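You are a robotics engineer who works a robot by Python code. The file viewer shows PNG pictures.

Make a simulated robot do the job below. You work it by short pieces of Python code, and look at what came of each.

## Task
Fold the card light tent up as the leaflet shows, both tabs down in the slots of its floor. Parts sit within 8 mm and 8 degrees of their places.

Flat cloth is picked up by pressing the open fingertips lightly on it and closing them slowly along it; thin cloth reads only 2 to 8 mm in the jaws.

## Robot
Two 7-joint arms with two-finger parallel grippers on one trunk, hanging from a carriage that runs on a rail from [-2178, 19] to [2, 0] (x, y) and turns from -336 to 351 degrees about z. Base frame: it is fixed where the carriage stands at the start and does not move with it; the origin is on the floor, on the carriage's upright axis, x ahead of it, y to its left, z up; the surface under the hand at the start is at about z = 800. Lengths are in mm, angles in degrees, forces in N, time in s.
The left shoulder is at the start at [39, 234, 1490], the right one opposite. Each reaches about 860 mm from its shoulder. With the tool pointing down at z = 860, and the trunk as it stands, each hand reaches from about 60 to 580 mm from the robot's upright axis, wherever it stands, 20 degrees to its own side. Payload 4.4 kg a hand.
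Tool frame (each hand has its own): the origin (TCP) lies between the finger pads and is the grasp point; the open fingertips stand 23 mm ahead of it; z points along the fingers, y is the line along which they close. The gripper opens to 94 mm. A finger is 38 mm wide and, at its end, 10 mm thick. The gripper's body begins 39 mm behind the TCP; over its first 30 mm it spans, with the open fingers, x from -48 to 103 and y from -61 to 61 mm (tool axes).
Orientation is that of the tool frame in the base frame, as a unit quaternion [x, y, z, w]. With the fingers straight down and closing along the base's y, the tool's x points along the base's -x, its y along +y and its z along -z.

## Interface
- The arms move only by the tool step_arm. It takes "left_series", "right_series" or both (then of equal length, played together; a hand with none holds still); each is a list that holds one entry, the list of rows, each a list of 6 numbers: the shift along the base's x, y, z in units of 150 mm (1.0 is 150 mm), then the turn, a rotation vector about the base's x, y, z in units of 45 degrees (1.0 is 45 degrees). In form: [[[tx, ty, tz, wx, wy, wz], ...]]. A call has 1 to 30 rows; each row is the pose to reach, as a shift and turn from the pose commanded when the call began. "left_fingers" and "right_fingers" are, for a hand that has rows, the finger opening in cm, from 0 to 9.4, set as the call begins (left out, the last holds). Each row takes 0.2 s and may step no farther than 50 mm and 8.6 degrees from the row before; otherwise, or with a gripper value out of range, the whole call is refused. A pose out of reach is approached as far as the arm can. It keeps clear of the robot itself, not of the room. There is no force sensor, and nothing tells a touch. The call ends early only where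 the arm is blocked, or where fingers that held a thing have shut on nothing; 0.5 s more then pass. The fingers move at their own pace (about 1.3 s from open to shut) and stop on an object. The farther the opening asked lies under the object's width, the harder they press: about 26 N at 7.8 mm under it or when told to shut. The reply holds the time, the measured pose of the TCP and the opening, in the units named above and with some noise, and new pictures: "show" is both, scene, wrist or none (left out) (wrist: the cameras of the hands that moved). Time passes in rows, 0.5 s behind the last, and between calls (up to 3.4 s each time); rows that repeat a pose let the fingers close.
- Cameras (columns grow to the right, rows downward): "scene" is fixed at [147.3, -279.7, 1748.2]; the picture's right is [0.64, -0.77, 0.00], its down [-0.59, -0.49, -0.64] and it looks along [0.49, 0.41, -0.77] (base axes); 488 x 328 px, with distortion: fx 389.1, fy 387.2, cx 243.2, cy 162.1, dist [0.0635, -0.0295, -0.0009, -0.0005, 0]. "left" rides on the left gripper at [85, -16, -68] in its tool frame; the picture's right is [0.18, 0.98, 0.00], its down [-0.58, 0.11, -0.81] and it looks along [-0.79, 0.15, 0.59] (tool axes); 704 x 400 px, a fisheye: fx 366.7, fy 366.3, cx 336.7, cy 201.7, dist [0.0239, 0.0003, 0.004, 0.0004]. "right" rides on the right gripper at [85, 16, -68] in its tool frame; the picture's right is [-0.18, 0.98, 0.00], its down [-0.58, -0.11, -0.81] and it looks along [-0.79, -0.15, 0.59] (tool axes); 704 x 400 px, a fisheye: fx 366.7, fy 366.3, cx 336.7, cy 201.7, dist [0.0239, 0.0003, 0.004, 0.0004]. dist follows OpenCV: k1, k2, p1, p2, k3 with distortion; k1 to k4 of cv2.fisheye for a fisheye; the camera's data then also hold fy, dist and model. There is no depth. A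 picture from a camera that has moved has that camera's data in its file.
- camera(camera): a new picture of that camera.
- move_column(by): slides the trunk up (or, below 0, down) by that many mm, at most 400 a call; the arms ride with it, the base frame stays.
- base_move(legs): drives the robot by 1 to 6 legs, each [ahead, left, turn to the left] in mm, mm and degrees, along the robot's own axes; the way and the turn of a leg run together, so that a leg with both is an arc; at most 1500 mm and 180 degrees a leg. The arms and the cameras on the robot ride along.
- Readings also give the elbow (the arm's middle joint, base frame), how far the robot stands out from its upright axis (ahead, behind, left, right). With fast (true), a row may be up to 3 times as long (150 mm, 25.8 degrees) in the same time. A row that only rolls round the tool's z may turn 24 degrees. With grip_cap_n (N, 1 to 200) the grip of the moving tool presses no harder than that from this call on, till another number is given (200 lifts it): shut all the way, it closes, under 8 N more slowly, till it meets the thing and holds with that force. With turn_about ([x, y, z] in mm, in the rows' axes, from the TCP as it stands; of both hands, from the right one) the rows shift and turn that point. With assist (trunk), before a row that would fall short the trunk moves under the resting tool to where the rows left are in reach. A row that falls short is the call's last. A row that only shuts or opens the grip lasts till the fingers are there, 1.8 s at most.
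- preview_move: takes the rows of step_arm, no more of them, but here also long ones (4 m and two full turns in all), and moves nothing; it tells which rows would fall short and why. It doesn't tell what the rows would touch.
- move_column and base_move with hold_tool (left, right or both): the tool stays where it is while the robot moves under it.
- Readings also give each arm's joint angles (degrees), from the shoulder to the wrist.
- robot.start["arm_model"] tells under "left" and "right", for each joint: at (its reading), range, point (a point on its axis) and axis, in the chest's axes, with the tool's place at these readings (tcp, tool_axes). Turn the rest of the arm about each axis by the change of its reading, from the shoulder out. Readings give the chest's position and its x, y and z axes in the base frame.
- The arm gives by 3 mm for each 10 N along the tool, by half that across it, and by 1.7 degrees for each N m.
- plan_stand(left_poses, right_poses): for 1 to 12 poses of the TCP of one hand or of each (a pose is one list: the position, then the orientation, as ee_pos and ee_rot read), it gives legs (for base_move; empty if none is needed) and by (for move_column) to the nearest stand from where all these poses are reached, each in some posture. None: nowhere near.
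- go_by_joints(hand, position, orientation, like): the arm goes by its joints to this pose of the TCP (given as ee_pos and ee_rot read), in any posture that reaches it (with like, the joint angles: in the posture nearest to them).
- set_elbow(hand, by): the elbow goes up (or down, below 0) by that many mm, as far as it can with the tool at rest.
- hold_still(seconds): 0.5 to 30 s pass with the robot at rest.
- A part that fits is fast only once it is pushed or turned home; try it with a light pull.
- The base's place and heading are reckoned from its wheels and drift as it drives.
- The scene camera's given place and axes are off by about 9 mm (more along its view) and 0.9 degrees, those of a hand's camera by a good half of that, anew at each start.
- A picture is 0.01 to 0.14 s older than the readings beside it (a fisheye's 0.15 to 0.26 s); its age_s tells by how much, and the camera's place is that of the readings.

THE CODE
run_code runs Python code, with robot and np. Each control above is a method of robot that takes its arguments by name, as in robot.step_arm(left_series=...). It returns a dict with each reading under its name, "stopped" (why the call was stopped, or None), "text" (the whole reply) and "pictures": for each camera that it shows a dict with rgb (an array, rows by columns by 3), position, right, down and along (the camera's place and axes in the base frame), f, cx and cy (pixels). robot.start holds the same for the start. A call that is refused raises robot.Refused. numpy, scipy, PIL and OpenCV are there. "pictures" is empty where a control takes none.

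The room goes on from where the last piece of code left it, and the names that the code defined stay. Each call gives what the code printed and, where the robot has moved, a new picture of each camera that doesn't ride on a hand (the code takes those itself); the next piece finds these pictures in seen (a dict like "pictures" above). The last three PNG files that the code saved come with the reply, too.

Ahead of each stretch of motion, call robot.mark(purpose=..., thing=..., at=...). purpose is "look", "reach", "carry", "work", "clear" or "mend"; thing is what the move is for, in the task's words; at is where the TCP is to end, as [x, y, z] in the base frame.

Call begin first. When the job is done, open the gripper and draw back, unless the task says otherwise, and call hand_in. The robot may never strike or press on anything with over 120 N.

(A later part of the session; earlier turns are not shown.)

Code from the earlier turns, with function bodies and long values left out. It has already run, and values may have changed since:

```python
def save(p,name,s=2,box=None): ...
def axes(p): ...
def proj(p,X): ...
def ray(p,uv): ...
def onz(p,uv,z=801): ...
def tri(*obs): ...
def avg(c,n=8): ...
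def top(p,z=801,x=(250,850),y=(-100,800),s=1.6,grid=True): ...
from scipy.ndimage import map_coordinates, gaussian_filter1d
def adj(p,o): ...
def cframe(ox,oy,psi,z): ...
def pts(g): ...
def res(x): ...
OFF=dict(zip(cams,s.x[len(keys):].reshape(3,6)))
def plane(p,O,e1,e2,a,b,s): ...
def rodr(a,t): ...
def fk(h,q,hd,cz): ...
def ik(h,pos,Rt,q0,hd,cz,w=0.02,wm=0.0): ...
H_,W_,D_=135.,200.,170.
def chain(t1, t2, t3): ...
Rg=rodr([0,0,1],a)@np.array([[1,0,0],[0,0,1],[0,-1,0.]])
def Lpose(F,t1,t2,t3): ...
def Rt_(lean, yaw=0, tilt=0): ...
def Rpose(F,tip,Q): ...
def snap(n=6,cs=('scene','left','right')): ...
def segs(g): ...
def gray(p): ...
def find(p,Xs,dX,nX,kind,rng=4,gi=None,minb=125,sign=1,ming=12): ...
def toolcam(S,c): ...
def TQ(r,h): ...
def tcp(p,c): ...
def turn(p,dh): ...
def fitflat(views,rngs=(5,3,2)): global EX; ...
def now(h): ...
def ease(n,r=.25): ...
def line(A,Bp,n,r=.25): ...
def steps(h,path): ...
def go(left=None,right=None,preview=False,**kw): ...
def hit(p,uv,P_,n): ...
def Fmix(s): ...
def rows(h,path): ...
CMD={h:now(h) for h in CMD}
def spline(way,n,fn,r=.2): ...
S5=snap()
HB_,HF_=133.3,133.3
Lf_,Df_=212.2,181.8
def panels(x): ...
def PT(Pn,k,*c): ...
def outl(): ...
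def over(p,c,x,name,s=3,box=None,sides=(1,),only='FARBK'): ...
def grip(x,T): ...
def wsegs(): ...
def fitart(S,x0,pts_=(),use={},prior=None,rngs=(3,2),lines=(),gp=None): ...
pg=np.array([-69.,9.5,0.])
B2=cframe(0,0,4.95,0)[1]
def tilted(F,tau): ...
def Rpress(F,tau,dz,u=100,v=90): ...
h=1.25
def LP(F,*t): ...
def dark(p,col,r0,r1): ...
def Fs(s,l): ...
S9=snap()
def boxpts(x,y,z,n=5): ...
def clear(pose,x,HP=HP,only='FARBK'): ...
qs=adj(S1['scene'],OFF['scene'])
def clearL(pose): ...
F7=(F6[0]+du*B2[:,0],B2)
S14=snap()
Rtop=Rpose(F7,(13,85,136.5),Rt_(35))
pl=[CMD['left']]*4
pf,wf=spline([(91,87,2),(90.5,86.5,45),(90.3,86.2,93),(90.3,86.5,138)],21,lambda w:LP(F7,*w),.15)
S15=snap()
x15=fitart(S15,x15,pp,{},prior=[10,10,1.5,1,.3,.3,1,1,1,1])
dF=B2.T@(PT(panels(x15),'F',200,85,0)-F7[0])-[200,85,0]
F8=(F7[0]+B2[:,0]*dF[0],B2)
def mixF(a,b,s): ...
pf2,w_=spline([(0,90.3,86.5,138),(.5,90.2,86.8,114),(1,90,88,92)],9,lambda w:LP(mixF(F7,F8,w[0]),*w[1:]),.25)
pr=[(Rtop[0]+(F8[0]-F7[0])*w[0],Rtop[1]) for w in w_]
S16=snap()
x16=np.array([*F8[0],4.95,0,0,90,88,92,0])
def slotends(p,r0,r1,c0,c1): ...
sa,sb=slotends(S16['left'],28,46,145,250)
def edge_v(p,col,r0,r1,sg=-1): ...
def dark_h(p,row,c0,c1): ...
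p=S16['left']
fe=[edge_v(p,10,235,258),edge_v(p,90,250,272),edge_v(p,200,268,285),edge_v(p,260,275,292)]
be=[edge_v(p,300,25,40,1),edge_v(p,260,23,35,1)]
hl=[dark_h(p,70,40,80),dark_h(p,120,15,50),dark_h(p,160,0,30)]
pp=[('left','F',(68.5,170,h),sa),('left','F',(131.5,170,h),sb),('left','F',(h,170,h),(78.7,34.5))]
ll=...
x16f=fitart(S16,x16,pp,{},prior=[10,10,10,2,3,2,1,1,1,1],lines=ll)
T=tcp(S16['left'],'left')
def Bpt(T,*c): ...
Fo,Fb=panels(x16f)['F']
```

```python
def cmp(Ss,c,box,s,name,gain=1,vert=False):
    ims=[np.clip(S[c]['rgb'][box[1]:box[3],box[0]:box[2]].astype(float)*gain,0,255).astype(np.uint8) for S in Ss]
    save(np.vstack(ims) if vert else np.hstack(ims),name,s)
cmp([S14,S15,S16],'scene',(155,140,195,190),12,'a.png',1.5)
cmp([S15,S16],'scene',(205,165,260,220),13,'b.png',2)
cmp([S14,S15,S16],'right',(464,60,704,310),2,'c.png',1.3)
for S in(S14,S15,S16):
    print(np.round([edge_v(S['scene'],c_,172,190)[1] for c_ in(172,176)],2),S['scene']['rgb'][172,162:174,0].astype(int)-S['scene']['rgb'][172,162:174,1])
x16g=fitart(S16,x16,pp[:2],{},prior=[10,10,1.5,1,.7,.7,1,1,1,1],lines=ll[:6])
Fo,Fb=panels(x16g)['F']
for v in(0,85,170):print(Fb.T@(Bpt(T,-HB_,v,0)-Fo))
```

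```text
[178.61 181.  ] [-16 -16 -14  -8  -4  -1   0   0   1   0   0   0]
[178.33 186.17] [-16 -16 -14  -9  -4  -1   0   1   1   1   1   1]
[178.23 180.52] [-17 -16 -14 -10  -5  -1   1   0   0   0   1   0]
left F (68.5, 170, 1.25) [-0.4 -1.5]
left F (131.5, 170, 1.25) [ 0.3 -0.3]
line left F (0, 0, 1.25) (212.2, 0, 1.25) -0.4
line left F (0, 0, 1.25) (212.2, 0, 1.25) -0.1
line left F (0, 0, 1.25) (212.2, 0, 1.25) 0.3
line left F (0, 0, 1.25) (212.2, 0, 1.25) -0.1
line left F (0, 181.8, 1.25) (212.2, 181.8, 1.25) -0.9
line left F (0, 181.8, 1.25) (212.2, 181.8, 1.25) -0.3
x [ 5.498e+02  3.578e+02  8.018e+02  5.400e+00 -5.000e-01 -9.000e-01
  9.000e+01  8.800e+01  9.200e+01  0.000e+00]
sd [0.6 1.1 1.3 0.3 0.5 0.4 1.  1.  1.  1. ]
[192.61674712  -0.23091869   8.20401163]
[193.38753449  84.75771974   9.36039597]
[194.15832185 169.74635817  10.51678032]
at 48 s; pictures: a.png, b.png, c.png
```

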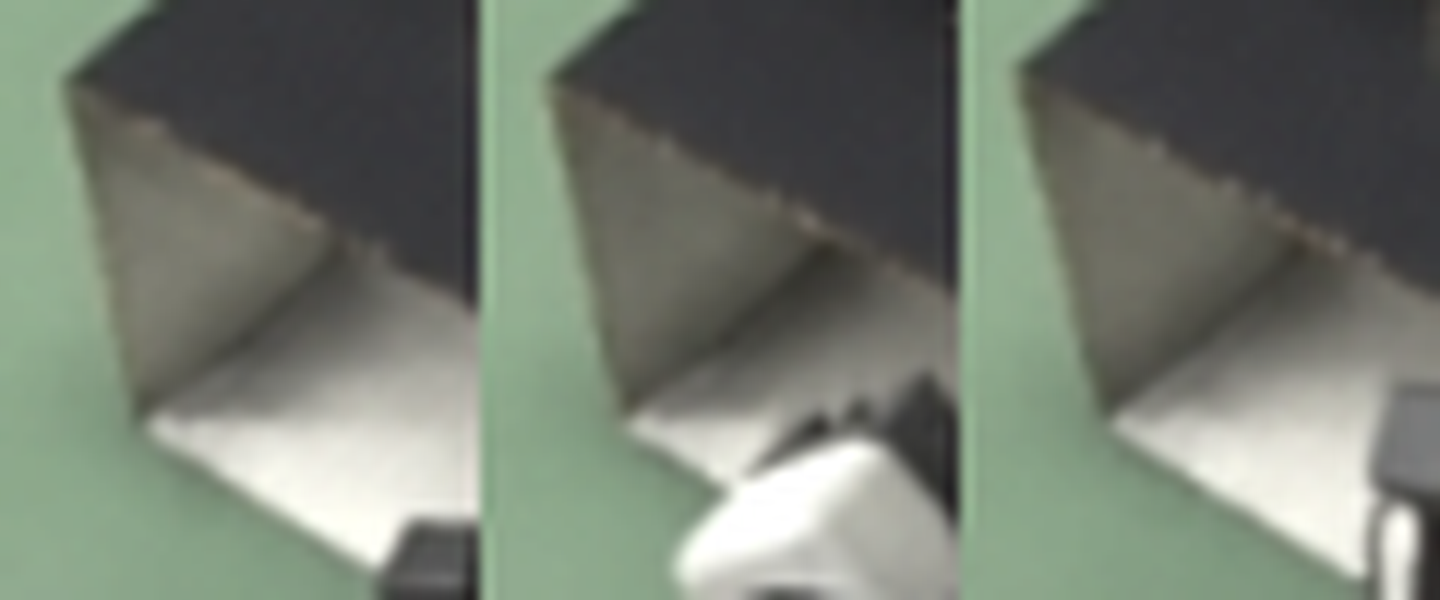

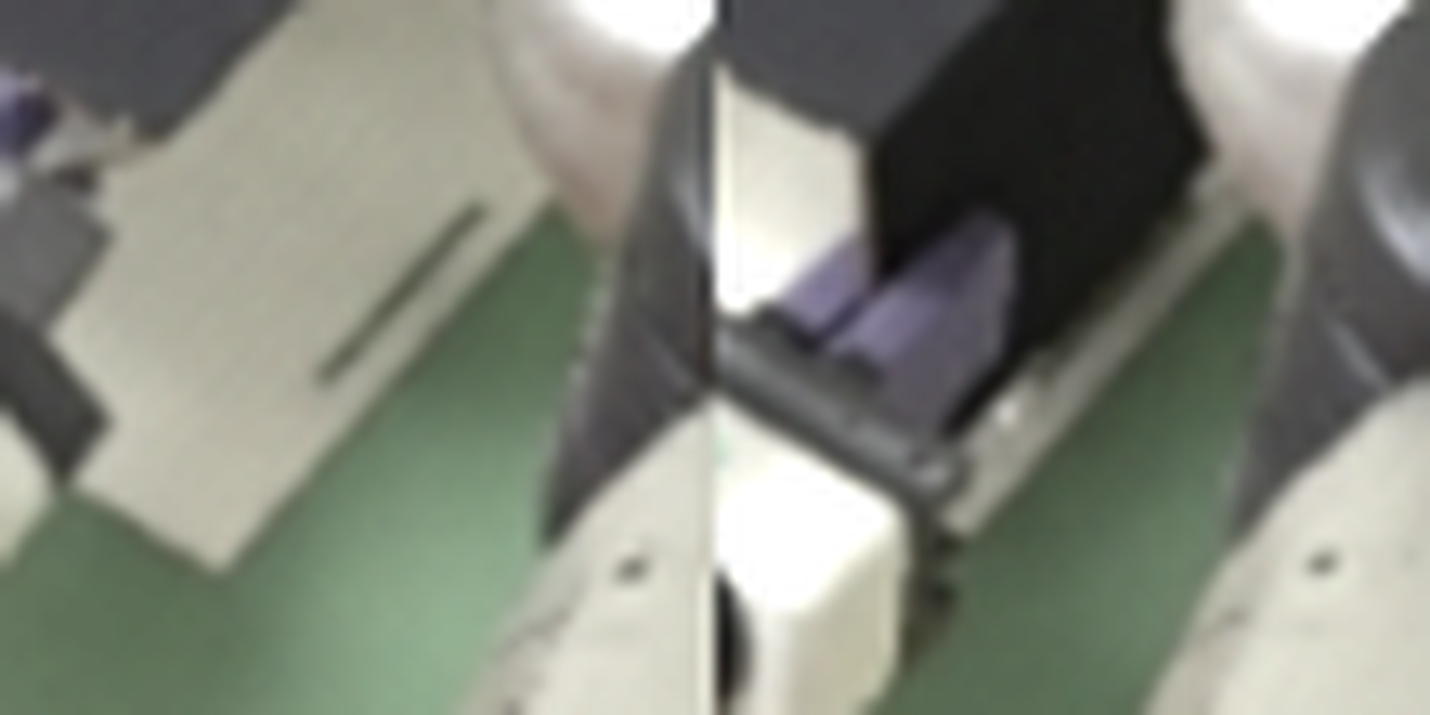

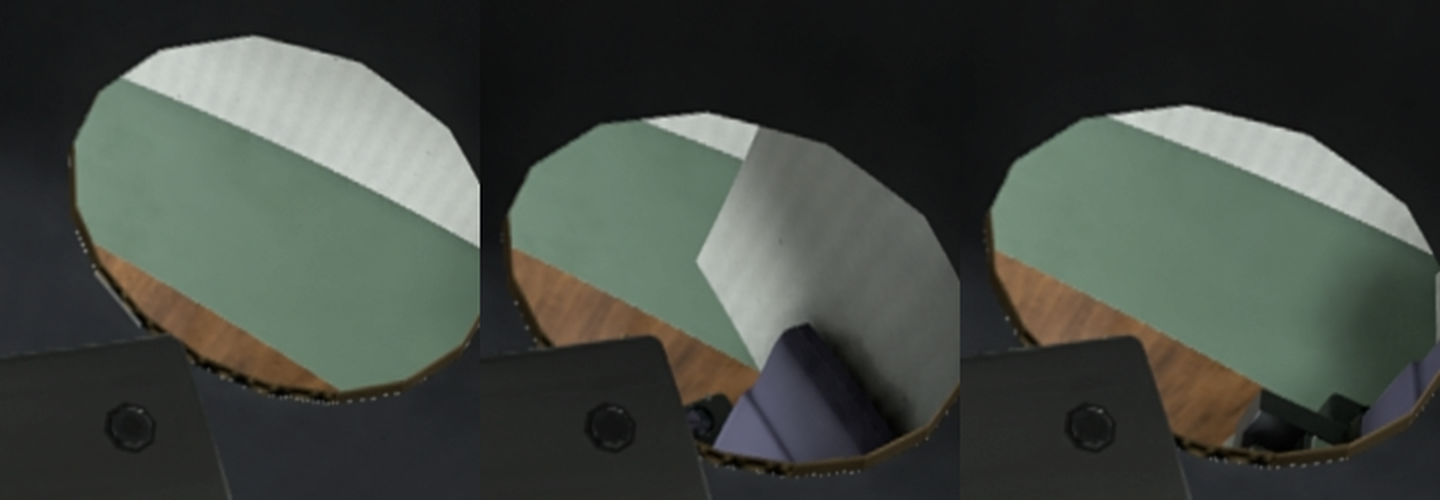

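```python
def prof(S,c,F,us,vs,w=1.25):
    q=adj(S[c],OFF[c]);U,V=np.meshgrid(us,vs);uv=proj(q,F[0]+np.stack([U,V,np.full_like(U,w)],-1)@F[1].T)
    return map_coordinates(S[c]['rgb'][...,0].astype(float),[uv[...,1],uv[...,0]],order=3).mean(0)
us=np.arange(186,222,1.)
print(us.astype(int))
print(prof(S15,'scene',F8,us,np.arange(62,108.)).round().astype(int))
print(prof(S16,'scene',F8,us,np.arange(62,108.)).round().astype(int))
print(prof(S16,'scene',F8,us,np.arange(32,48.)).round().astype(int))
print(prof(S16,'scene',F8,us,np.arange(120,127.)).round().astype(int))
print(B2.T@(qs['position']-F8[0]))
cmp([S5,S9,S16],'left',(300,0,460,110),3,'a.png',1.3)
```

```text
[186 187 188 189 190 191 192 193 194 195 196 197 198 199 200 201 202 203
 204 205 206 207 208 209 210 211 212 213 214 215 216 217 218 219 220 221]
[85 85 84 84 84 84 84 83 81 79 74 67 59 53 50 51 57 64 70 74 77 77 77 75
 71 66 59 52 46 43 41 41 42 42 43 43]
[14 13 13 12 12 12 12 12 13 15 18 21 24 26 29 33 38 43 48 51 53 54 54 53
 51 47 42 37 33 31 30 30 31 32 32 33]
[41 37 32 26 20 16 16 20 28 40 53 65 74 80 82 81 79 77 76 75 75 75 75 73
 70 64 57 49 43 38 36 36 36 36 37 37]
[14 14 13 12 12 12 13 17 23 30 39 48 55 60 62 62 62 61 61 62 62 62 62 61
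 60 58 55 52 50 49 50 51 54 56 59 61]
[ 610.2322158  -460.66547549  945.9399275 ]
at 48 s; pictures: a.png
```

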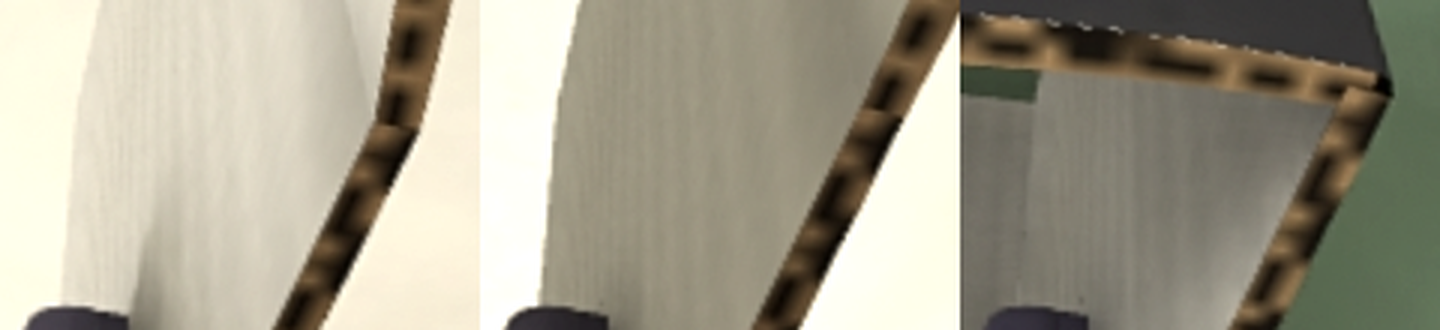

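```python
for i in range(6):
    r_=robot.camera(camera='left');p=r_['pictures']['left'];print(p['age_s'],np.round(slotends(p,26,46,138,250),2).ravel(),p['position'])
```

```text
0.253 [154.57  32.34 236.95  35.46] [523.7 178.6 971.7]
0.253 [154.58  32.33 236.93  35.45] [523.7 178.6 971.7]
0.253 [154.58  32.33 236.95  35.45] [523.7 178.6 971.7]
0.253 [154.58  32.32 236.95  35.45] [523.7 178.6 971.7]
0.253 [154.58  32.33 236.95  35.46] [523.7 178.6 971.7]
0.253 [154.56  32.32 236.99  35.46] [523.7 178.6 971.7]
at 48 s; pictures: none, as the robot has not moved
```

```python
r=robot.hold_still(seconds=0.5)
S17=snap()
def floorfit(S,x0,back=True,slot=True):
    p=S['left'];q=adj(p,OFF['left']);Pn=panels(x0);pp=[];ll=[]
    if slot:
        sa,sb=slotends(p,*slot) if isinstance(slot,tuple) else slotends(p,25,44,135,255);print(np.round([sa,sb],2).ravel());pp=[('left','F',(68.7,170,h),sa),('left','F',(131.7,170,h),sb)]
    for u in(40,80,120,160):
        c,r_=proj(q,PT(Pn,'F',u,0,h)).round().astype(int);ll.append(('left','F',(0,0,h),(Lf_,0,h),edge_v(p,c,r_-12,r_+10)))
    if back:
        for u in(150,180):
            c,r_=proj(q,PT(Pn,'F',u,Df_,h)).round().astype(int);ll.append(('left','F',(0,Df_,h),(Lf_,Df_,h),edge_v(p,c,r_-4,r_+6,1)))
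    x=fitart(S,x0,pp,{},prior=[10,10,2,1,.5,.5,1,1,1,1],lines=ll);Fo,Fb=panels(x)['F'];T=tcp(p,'left')
    for v in(0,85,170):print((Fb.T@(Bpt(T,-HB_,v,0)-Fo)).round(1))
    return x
x17=floorfit(S17,x16);print(tcp(S17['left'],'left')[0])
print(prof(S17,'scene',F8,us,np.arange(62,108.)).round().astype(int))
print(prof(S17,'scene',F8,us,np.arange(120,127.)).round().astype(int))
over(S17['left'],'left',x16,'l.png',2)
```

```text
[148.67  27.13 231.41  31.96]
left F (68.7, 170, 1.25) [ 0.1 -0.2]
left F (131.7, 170, 1.25) [-0.1 -0.2]
line left F (0, 0, 1.25) (212.2, 0, 1.25) -0.2
line left F (0, 0, 1.25) (212.2, 0, 1.25) 0.0
line left F (0, 0, 1.25) (212.2, 0, 1.25) -0.0
line left F (0, 0, 1.25) (212.2, 0, 1.25) 0.0
line left F (0, 181.8, 1.25) (212.2, 181.8, 1.25) -0.0
line left F (0, 181.8, 1.25) (212.2, 181.8, 1.25) -0.2
x [ 5.511e+02  3.643e+02  8.027e+02  5.000e+00 -0.000e+00 -1.000e-01
  9.000e+01  8.800e+01  9.200e+01  0.000e+00]
sd [0.7 1.2 1.5 0.3 0.4 0.4 1.  1.  1.  1. ]
[198.5  -0.4   8.9]
[198.6  84.6   8.9]
[198.7 169.6   8.9]
[577.55418172 167.29109415 876.04109737]
[14 13 13 12 12 12 12 13 15 17 21 24 26 28 30 33 37 42 47 50 53 54 54 53
 51 47 43 38 34 31 30 30 31 32 33 33]
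[14 13 13 13 13 13 15 20 27 36 46 55 61 65 66 66 65 64 64 65 66 66 66 66
 64 61 59 56 54 54 57 60 64 68 71 73]
at 49 s; pictures: scene, l.png
```

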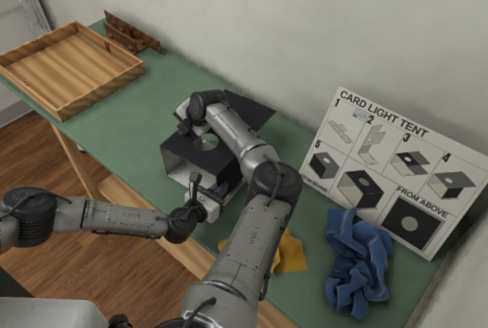

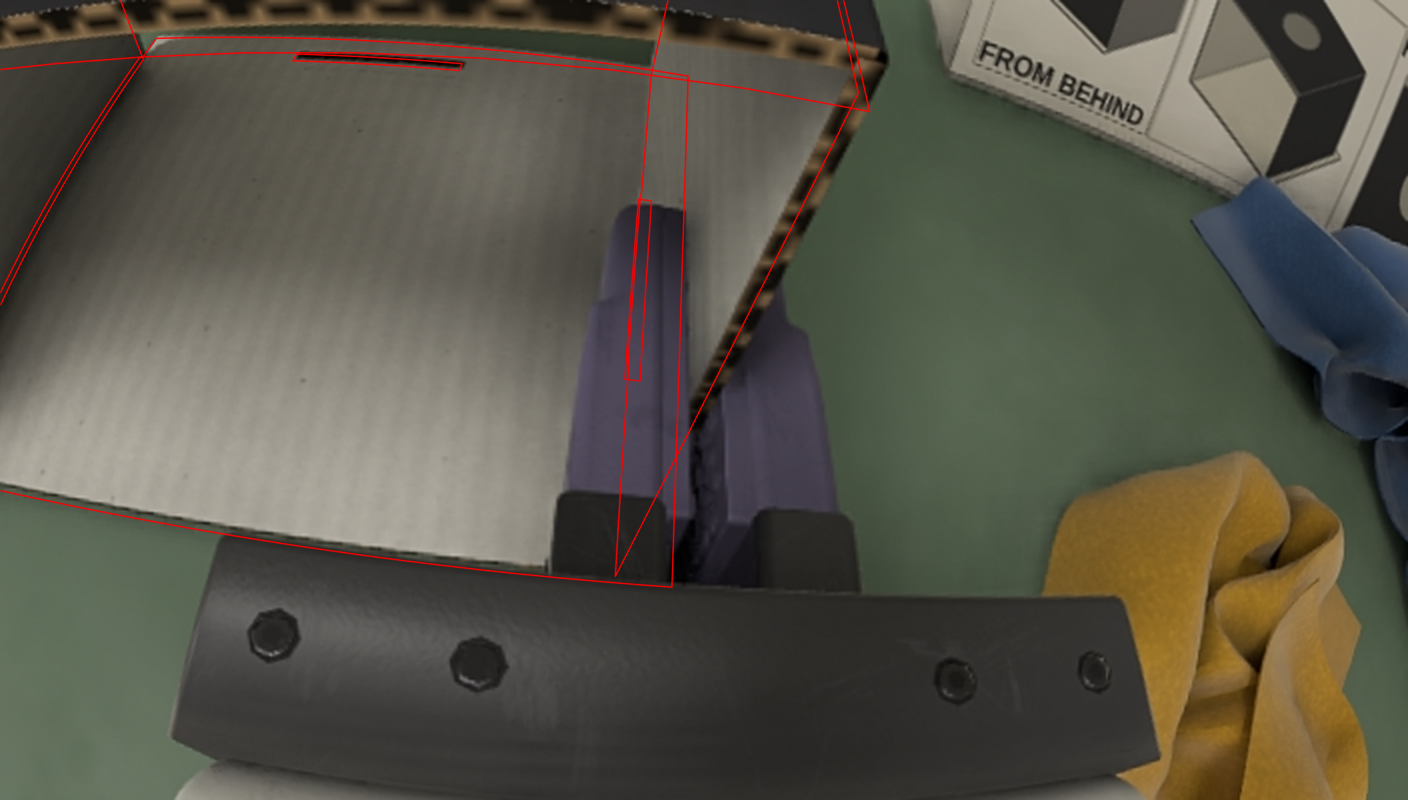

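```python
def sft(h_,u=0,v=0,w=0): return (CMD[h_][0]+B2@[u,v,w],CMD[h_][1])
pl=[sft('left',*d) for d in[(1.5,0,-1),(2.3,0,-3),(2.3,0,-5.5),(2.3,0,-7.5),(2.3,0,-8.7)]]
pr=[sft('right',*d) for d in[(1.5,0,.5),(2.3,0,1),(2.3,0,1),(2.3,0,1),(2.3,0,1)]]
robot.mark(purpose='work',thing='tab of the end wall',at=pl[-1][0].tolist())
r=go(pl,pr);robot.hold_still(seconds=0.5)
S18=snap();x18=np.array([*F8[0],4.95,0,0,90,90,90,0])
print(us.astype(int))
print(prof(S18,'scene',F8,us,np.arange(62,108.)).round().astype(int))
print(prof(S18,'scene',F8,us,np.arange(120,127.)).round().astype(int))
print(prof(S18,'scene',F8,us,np.arange(32,48.)).round().astype(int))
save(S18['left'],'l.png');cmp([S17,S18],'scene',(205,165,260,220),13,'b.png',2)
x18=floorfit(S18,x18,slot=(26,46,135,255))
```

```text
{'left': (5, (np.float64(2.5), np.float64(0.0))), 'right': (5, (np.float64(1.6), np.float64(0.0)))}
left [577.4 164.9 871.1] err [1.7 0.4 2. ] [-0.01  0.25 -0.01] gap 2.4 [60.5, -7.5, -107.3, 65.2, -29.1, -48.9, -68.9] [185.4, 340.8, 1032.6]
right [636.  342.8 962.5] err [ 0.  -0.7  3.1] [0.39 0.05 0.13] gap 0.0 [72.8, 23.0, -78.0, 59.2, 89.9, -54.1, -118.4] [518.3, -49.8, 1122.0]
stopped None clock 49.9 [-2.2, 1.6, 1221.6]
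[186 187 188 189 190 191 192 193 194 195 196 197 198 199 200 201 202 203
 204 205 206 207 208 209 210 211 212 213 214 215 216 217 218 219 220 221]
[17 16 15 14 14 13 13 12 12 12 11 11 11 12 14 19 25 31 36 41 43 45 45 45
 43 40 36 32 29 28 27 28 28 29 30 30]
[15 15 14 14 14 13 13 13 13 13 13 14 16 20 25 32 37 42 45 47 47 48 48 48
 47 45 42 40 38 38 38 39 41 43 45 47]
[44 45 45 44 44 42 39 34 28 22 16 13 13 15 21 27 35 41 45 48 49 50 50 50
 48 45 40 36 33 31 30 30 30 31 31 32]
[218.81  26.39 228.41  26.89]
left F (68.7, 170, 1.25) [-39.3  -0.7]
left F (131.7, 170, 1.25) [35.4  4.1]
line left F (0, 0, 1.25) (212.2, 0, 1.25) 2.5
line left F (0, 0, 1.25) (212.2, 0, 1.25) 2.5
line left F (0, 0, 1.25) (212.2, 0, 1.25) 2.2
line left F (0, 0, 1.25) (212.2, 0, 1.25) 1.5
line left F (0, 181.8, 1.25) (212.2, 181.8, 1.25) -3.0
line left F (0, 181.8, 1.25) (212.2, 181.8, 1.25) -2.5
x [557.4 342.  791.6   4.1  -2.    0.8  90.   90.   90.    0. ]
sd [0.6 1.1 1.5 0.3 0.4 0.4 1.  1.  1.  1. ]
[178.7  -2.4   9.2]
[177.4  82.6   7.6]
[176.1 167.6   6.1]
at 50 s; pictures: scene, l.png, b.png
```

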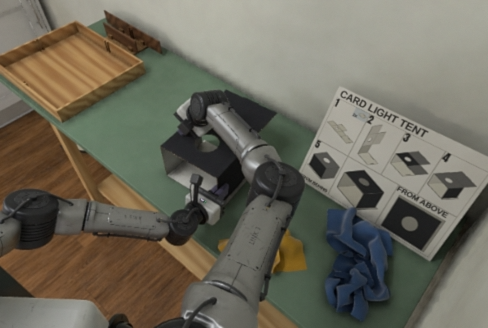

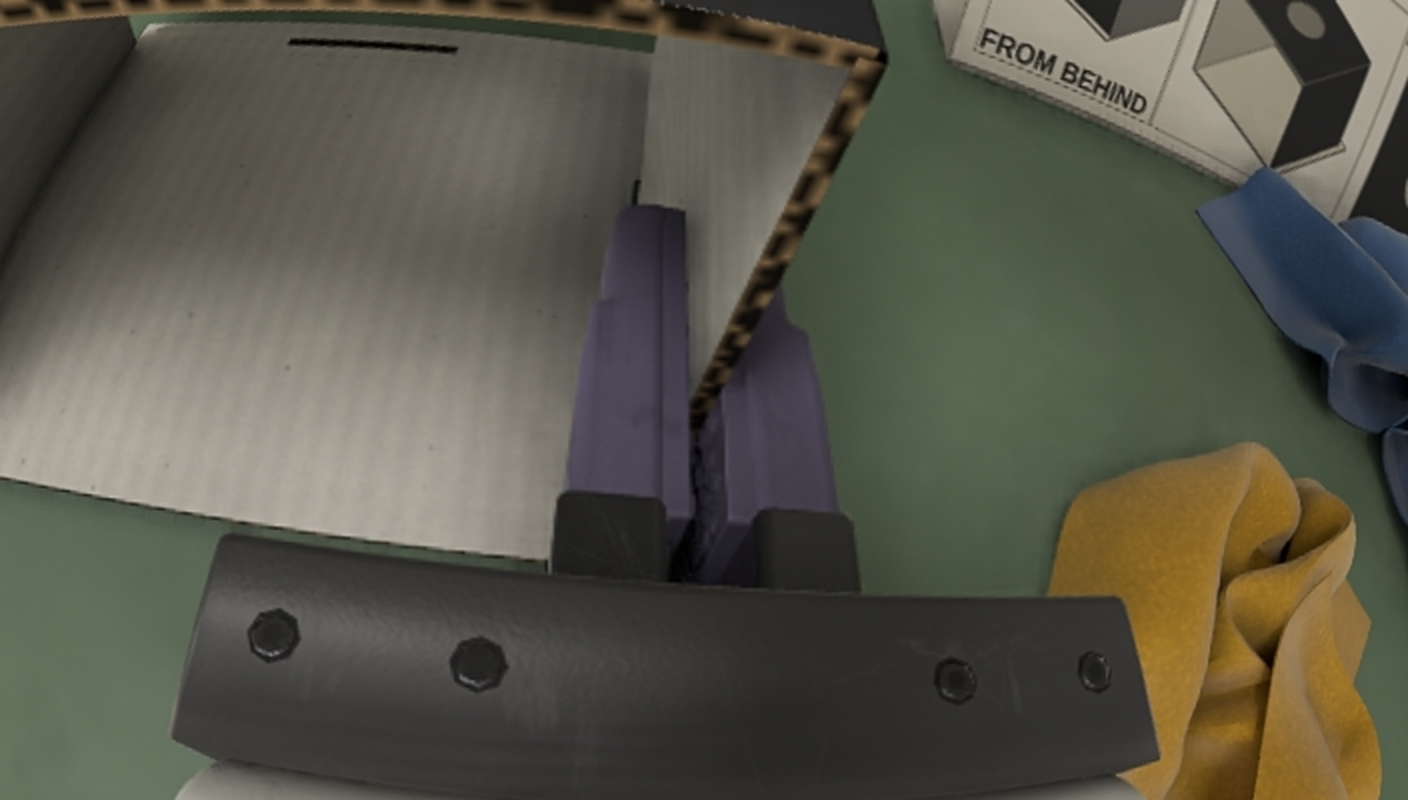

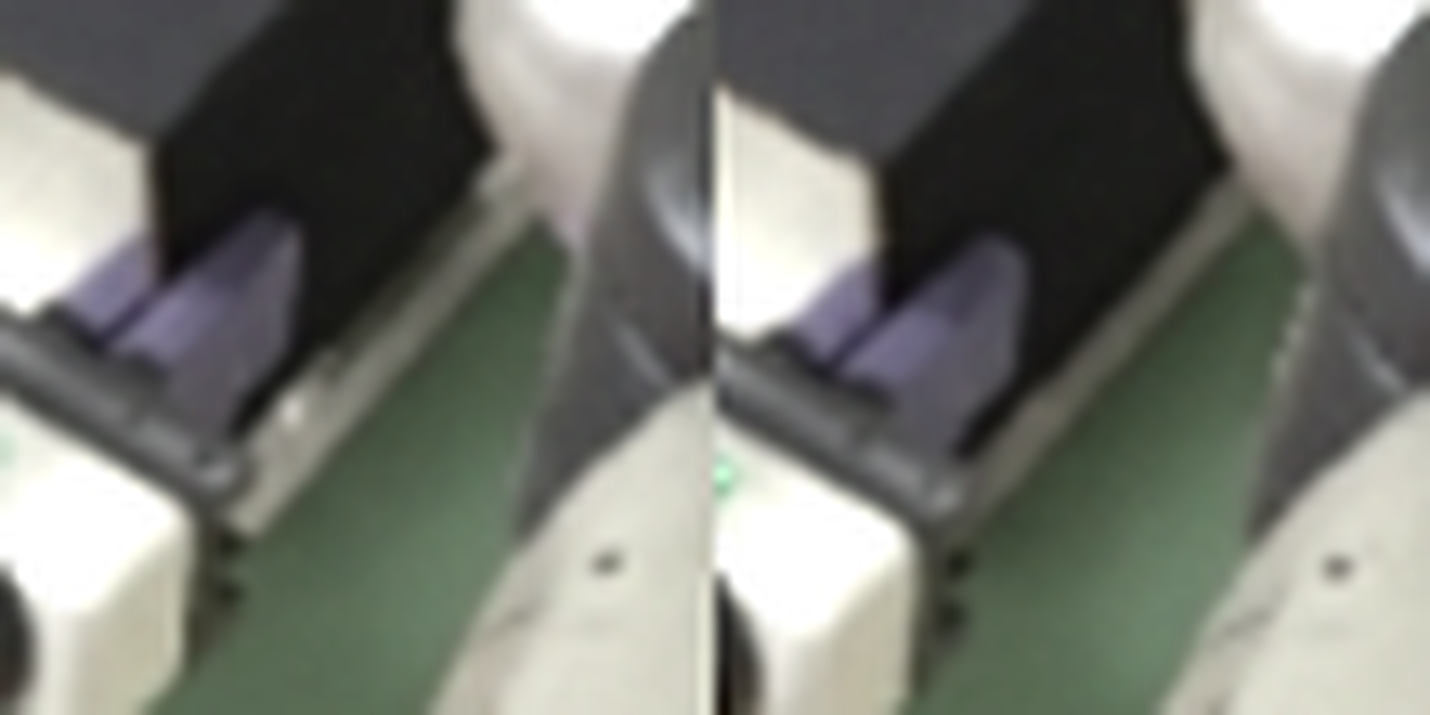

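```python
x18=floorfit(S18,np.array([*F8[0],4.95,0,0,90,90,90,0]),slot=(16,34,135,250))
print(tcp(S18['left'],'left')[0])
cmp([S17,S18],'left',(295,10,355,115),10,'a.png',1.7)
print(gray(S18['left'])[94:100,312:326].round())
```

```text
[144.28  20.41 228.01  24.8 ]
left F (68.7, 170, 1.25) [ 0.2 -0.2]
left F (131.7, 170, 1.25) [-0.2 -0.2]
line left F (0, 0, 1.25) (212.2, 0, 1.25) -0.2
line left F (0, 0, 1.25) (212.2, 0, 1.25) 0.0
line left F (0, 0, 1.25) (212.2, 0, 1.25) 0.1
line left F (0, 0, 1.25) (212.2, 0, 1.25) -0.0
line left F (0, 181.8, 1.25) (212.2, 181.8, 1.25) -0.1
line left F (0, 181.8, 1.25) (212.2, 181.8, 1.25) -0.2
x [ 5.508e+02  3.643e+02  8.030e+02  5.000e+00 -1.000e-01 -0.000e+00
  9.000e+01  9.000e+01  9.000e+01  0.000e+00]
sd [0.7 1.2 1.5 0.3 0.4 0.4 1.  1.  1.  1. ]
[201.   -0.7   3.6]
[201.1  84.3   3.3]
[201.2 169.3   3. ]
[577.36008363 164.87141259 871.07907919]
[[59. 60. 63. 55. 39. 19. 21. 48. 70. 87. 85. 85. 86. 86.]
 [59. 61. 62. 54. 35. 19. 23. 54. 73. 86. 87. 88. 89. 88.]
 [59. 60. 63. 53. 34. 18. 27. 65. 79. 86. 86. 87. 88. 86.]
 [59. 59. 62. 50. 31. 17. 30. 71. 82. 87. 87. 88. 88. 88.]
 [57. 59. 61. 47. 26. 14. 30. 72. 83. 88. 89. 89. 88. 89.]
 [58. 59. 61. 46. 23. 14. 32. 75. 85. 89. 89. 89. 90. 89.]]
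at 50 s; pictures: a.png
```

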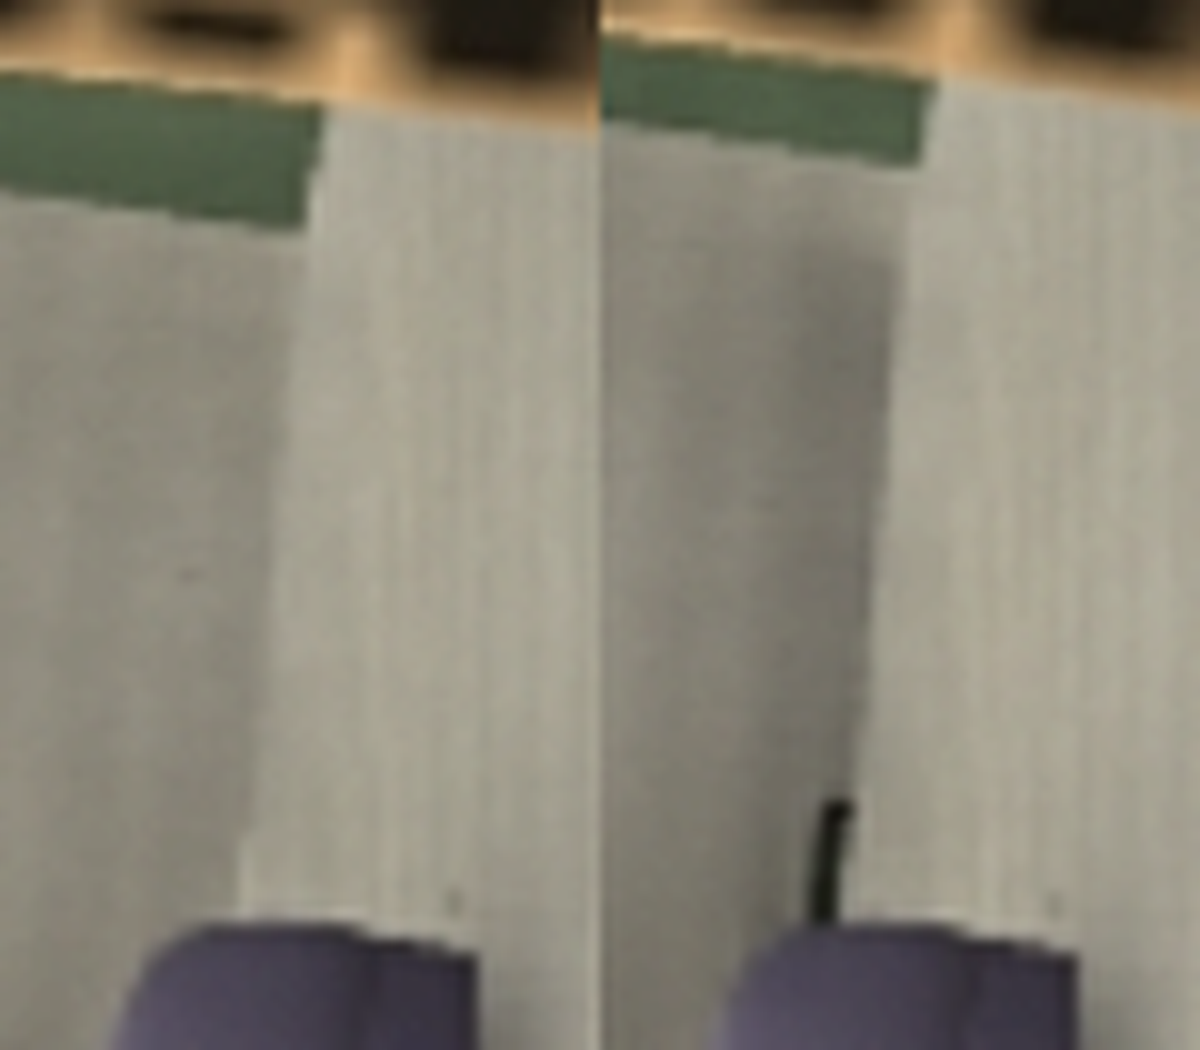

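```python
pl=[sft('left',*d) for d in[(-.6,0,1.3),(-1.3,0,1.3),(-1.5,0,.5),(-1.3,0,-.5)]]
pr=[sft('right',*d) for d in[(-.6,0,0),(-1.3,0,0),(-1.3,0,0),(-1.3,0,0)]]
robot.mark(purpose='work',thing='tab of the end wall',at=pl[-1][0].tolist())
r=go(pl,pr);robot.hold_still(seconds=0.5)
S19=snap()
x19=floorfit(S19,np.array([*F8[0],4.95,0,0,90,90,90,0]),slot=(13,32,135,250))
print(tcp(S19['left'],'left')[0])
cmp([S18,S19],'left',(295,10,355,115),10,'a.png',1.7);save(S19['left'],'l.png')
print(gray(S19['left'])[94:100,312:326].round())
```

```text
{'left': (4, (np.float64(1.4), np.float64(0.0))), 'right': (4, (np.float64(0.7), np.float64(0.0)))}
left [577.  165.6 871. ] err [ 1.4 -0.1  2.5] [-0.17  0.21 -0.09] gap 2.4 [60.5, -7.4, -107.2, 65.3, -29.2, -48.8, -68.8] [187.7, 339.2, 1033.0]
right [635.9 343.4 962.4] err [ 0.  -1.4  3. ] [0.41 0.03 0.12] gap 0.0 [72.8, 22.9, -78.0, 59.1, 89.8, -54.1, -118.4] [515.8, -47.4, 1125.2]
stopped None clock 51.3 [-0.9, 0.3, 1221.4]
[143.91  17.48 249.95  11.91]
left F (68.7, 170, 1.25) [ 9.9 -2.1]
left F (131.7, 170, 1.25) [-9.8  9. ]
line left F (0, 0, 1.25) (212.2, 0, 1.25) -0.9
line left F (0, 0, 1.25) (212.2, 0, 1.25) -0.5
line left F (0, 0, 1.25) (212.2, 0, 1.25) -0.3
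line left F (0, 0, 1.25) (212.2, 0, 1.25) 0.0
line left F (0, 181.8, 1.25) (212.2, 181.8, 1.25) 4.4
line left F (0, 181.8, 1.25) (212.2, 181.8, 1.25) 4.2
x [5.496e+02 3.549e+02 8.088e+02 5.200e+00 3.000e-01 1.000e-01 9.000e+01
 9.000e+01 9.000e+01 0.000e+00]
sd [0.6 1.2 1.4 0.3 0.4 0.4 1.  1.  1.  1. ]
[191.    0.3  -0.9]
[191.6  85.3  -1.3]
[192.1 170.3  -1.7]
[576.99690631 165.63988457 871.03972597]
[[61. 62. 64. 56. 40. 19. 21. 47. 71. 89. 87. 87. 88. 87.]
 [60. 62. 63. 55. 39. 19. 22. 54. 75. 88. 88. 89. 91. 89.]
 [59. 61. 63. 54. 36. 19. 27. 65. 80. 88. 88. 88. 89. 88.]
 [59. 61. 63. 52. 33. 17. 31. 70. 83. 90. 89. 89. 90. 89.]
 [59. 61. 63. 49. 27. 15. 30. 70. 83. 90. 90. 91. 91. 90.]
 [59. 60. 62. 48. 25. 14. 31. 72. 85. 91. 92. 92. 92. 91.]]
at 52 s; pictures: scene, a.png, l.png
```

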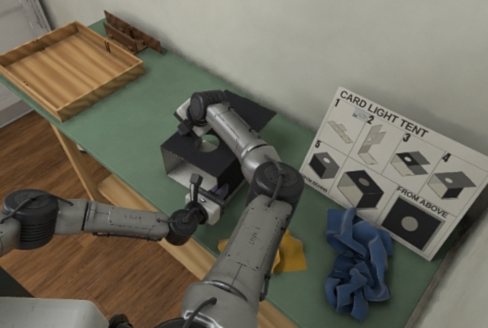

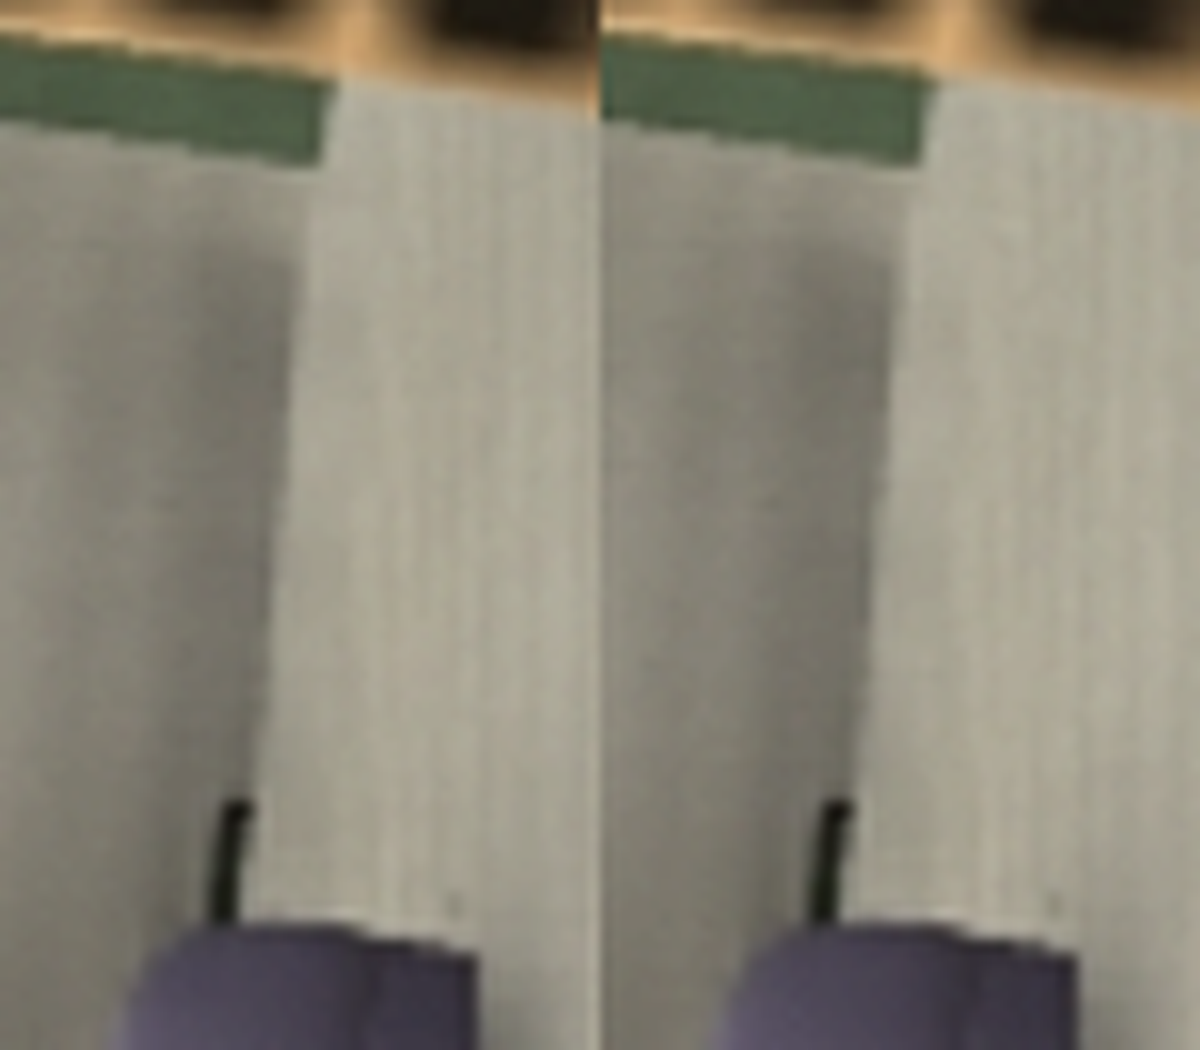

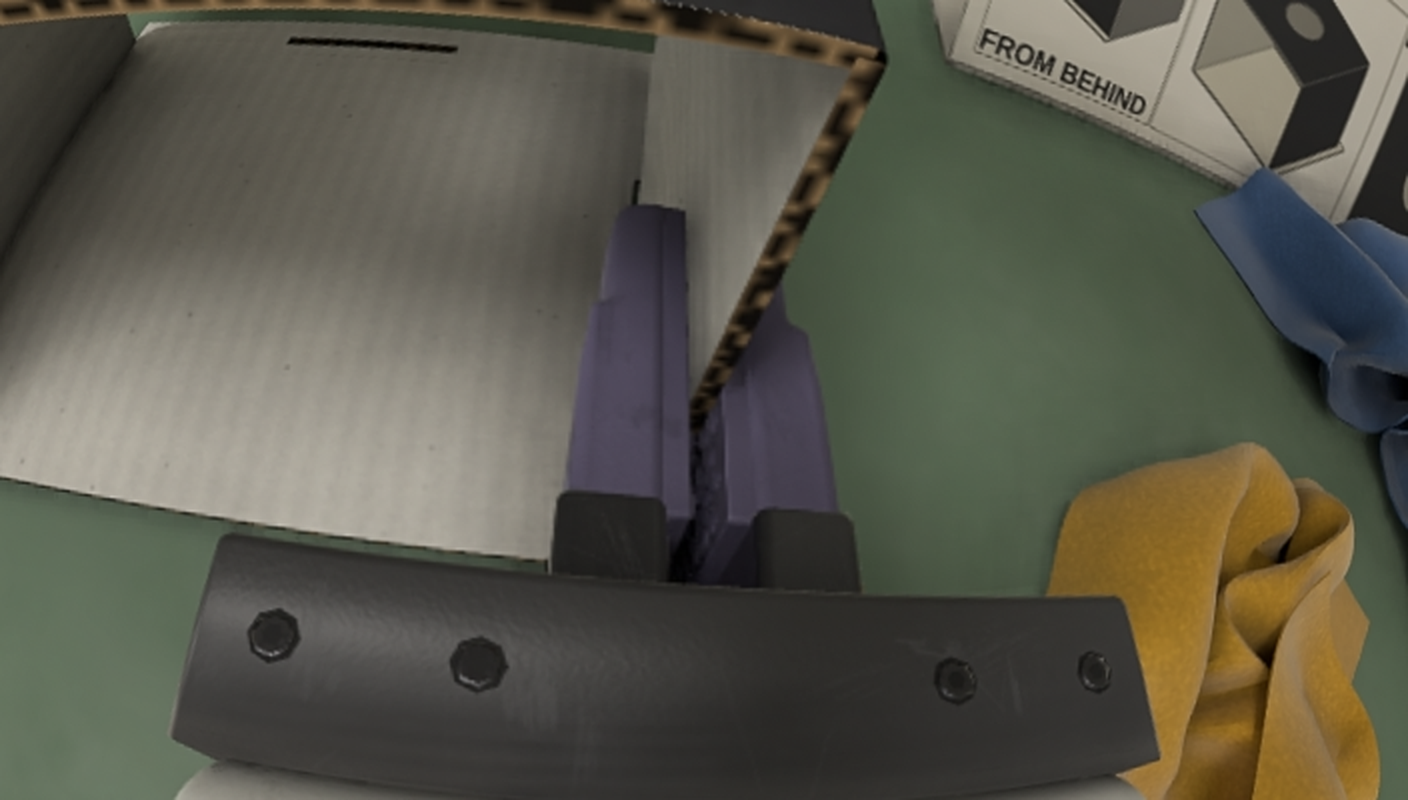

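```python
pl=[sft('left',*d) for d in[(0,0,3),(0,0,5),(0,0,4),(0,0,2),(0,0,0)]]
robot.mark(purpose='work',thing='tab of the end wall',at=pl[-1][0].tolist())
r=go(pl);robot.hold_still(seconds=0.5)
S20=snap()
print(tcp(S20['left'],'left')[0])
cmp([S19,S20],'left',(295,10,355,115),10,'a.png',1.7);save(S20['left'],'l.png')
print(gray(S20['left'])[94:100,312:326].round())
```

```text
{'left': (5, (np.float64(3.0), np.float64(0.0)))}
left [577.4 165.9 868.6] err [1.9 0.1 0. ] [0.2  0.29 0.05] gap 2.4 [60.2, -7.5, -107.3, 64.8, -29.6, -48.7, -68.8] [185.1, 337.0, 1030.7]
stopped None clock 53.1 [-1.1, 0.2, 1221.4]
[577.42654316 165.83566036 868.51767534]
[[59. 58. 57. 57. 57. 52. 46. 44. 61. 79. 80. 82. 83. 82.]
 [58. 57. 58. 57. 56. 52. 51. 56. 68. 79. 81. 83. 84. 83.]
 [58. 57. 58. 57. 56. 52. 53. 59. 69. 77. 80. 83. 84. 83.]
 [57. 56. 57. 57. 56. 52. 54. 64. 71. 78. 81. 83. 84. 84.]
 [57. 55. 57. 56. 56. 52. 56. 70. 76. 80. 82. 84. 85. 84.]
 [56. 56. 56. 56. 56. 50. 55. 70. 75. 80. 82. 84. 85. 84.]]
at 54 s; pictures: scene, a.png, l.png
```

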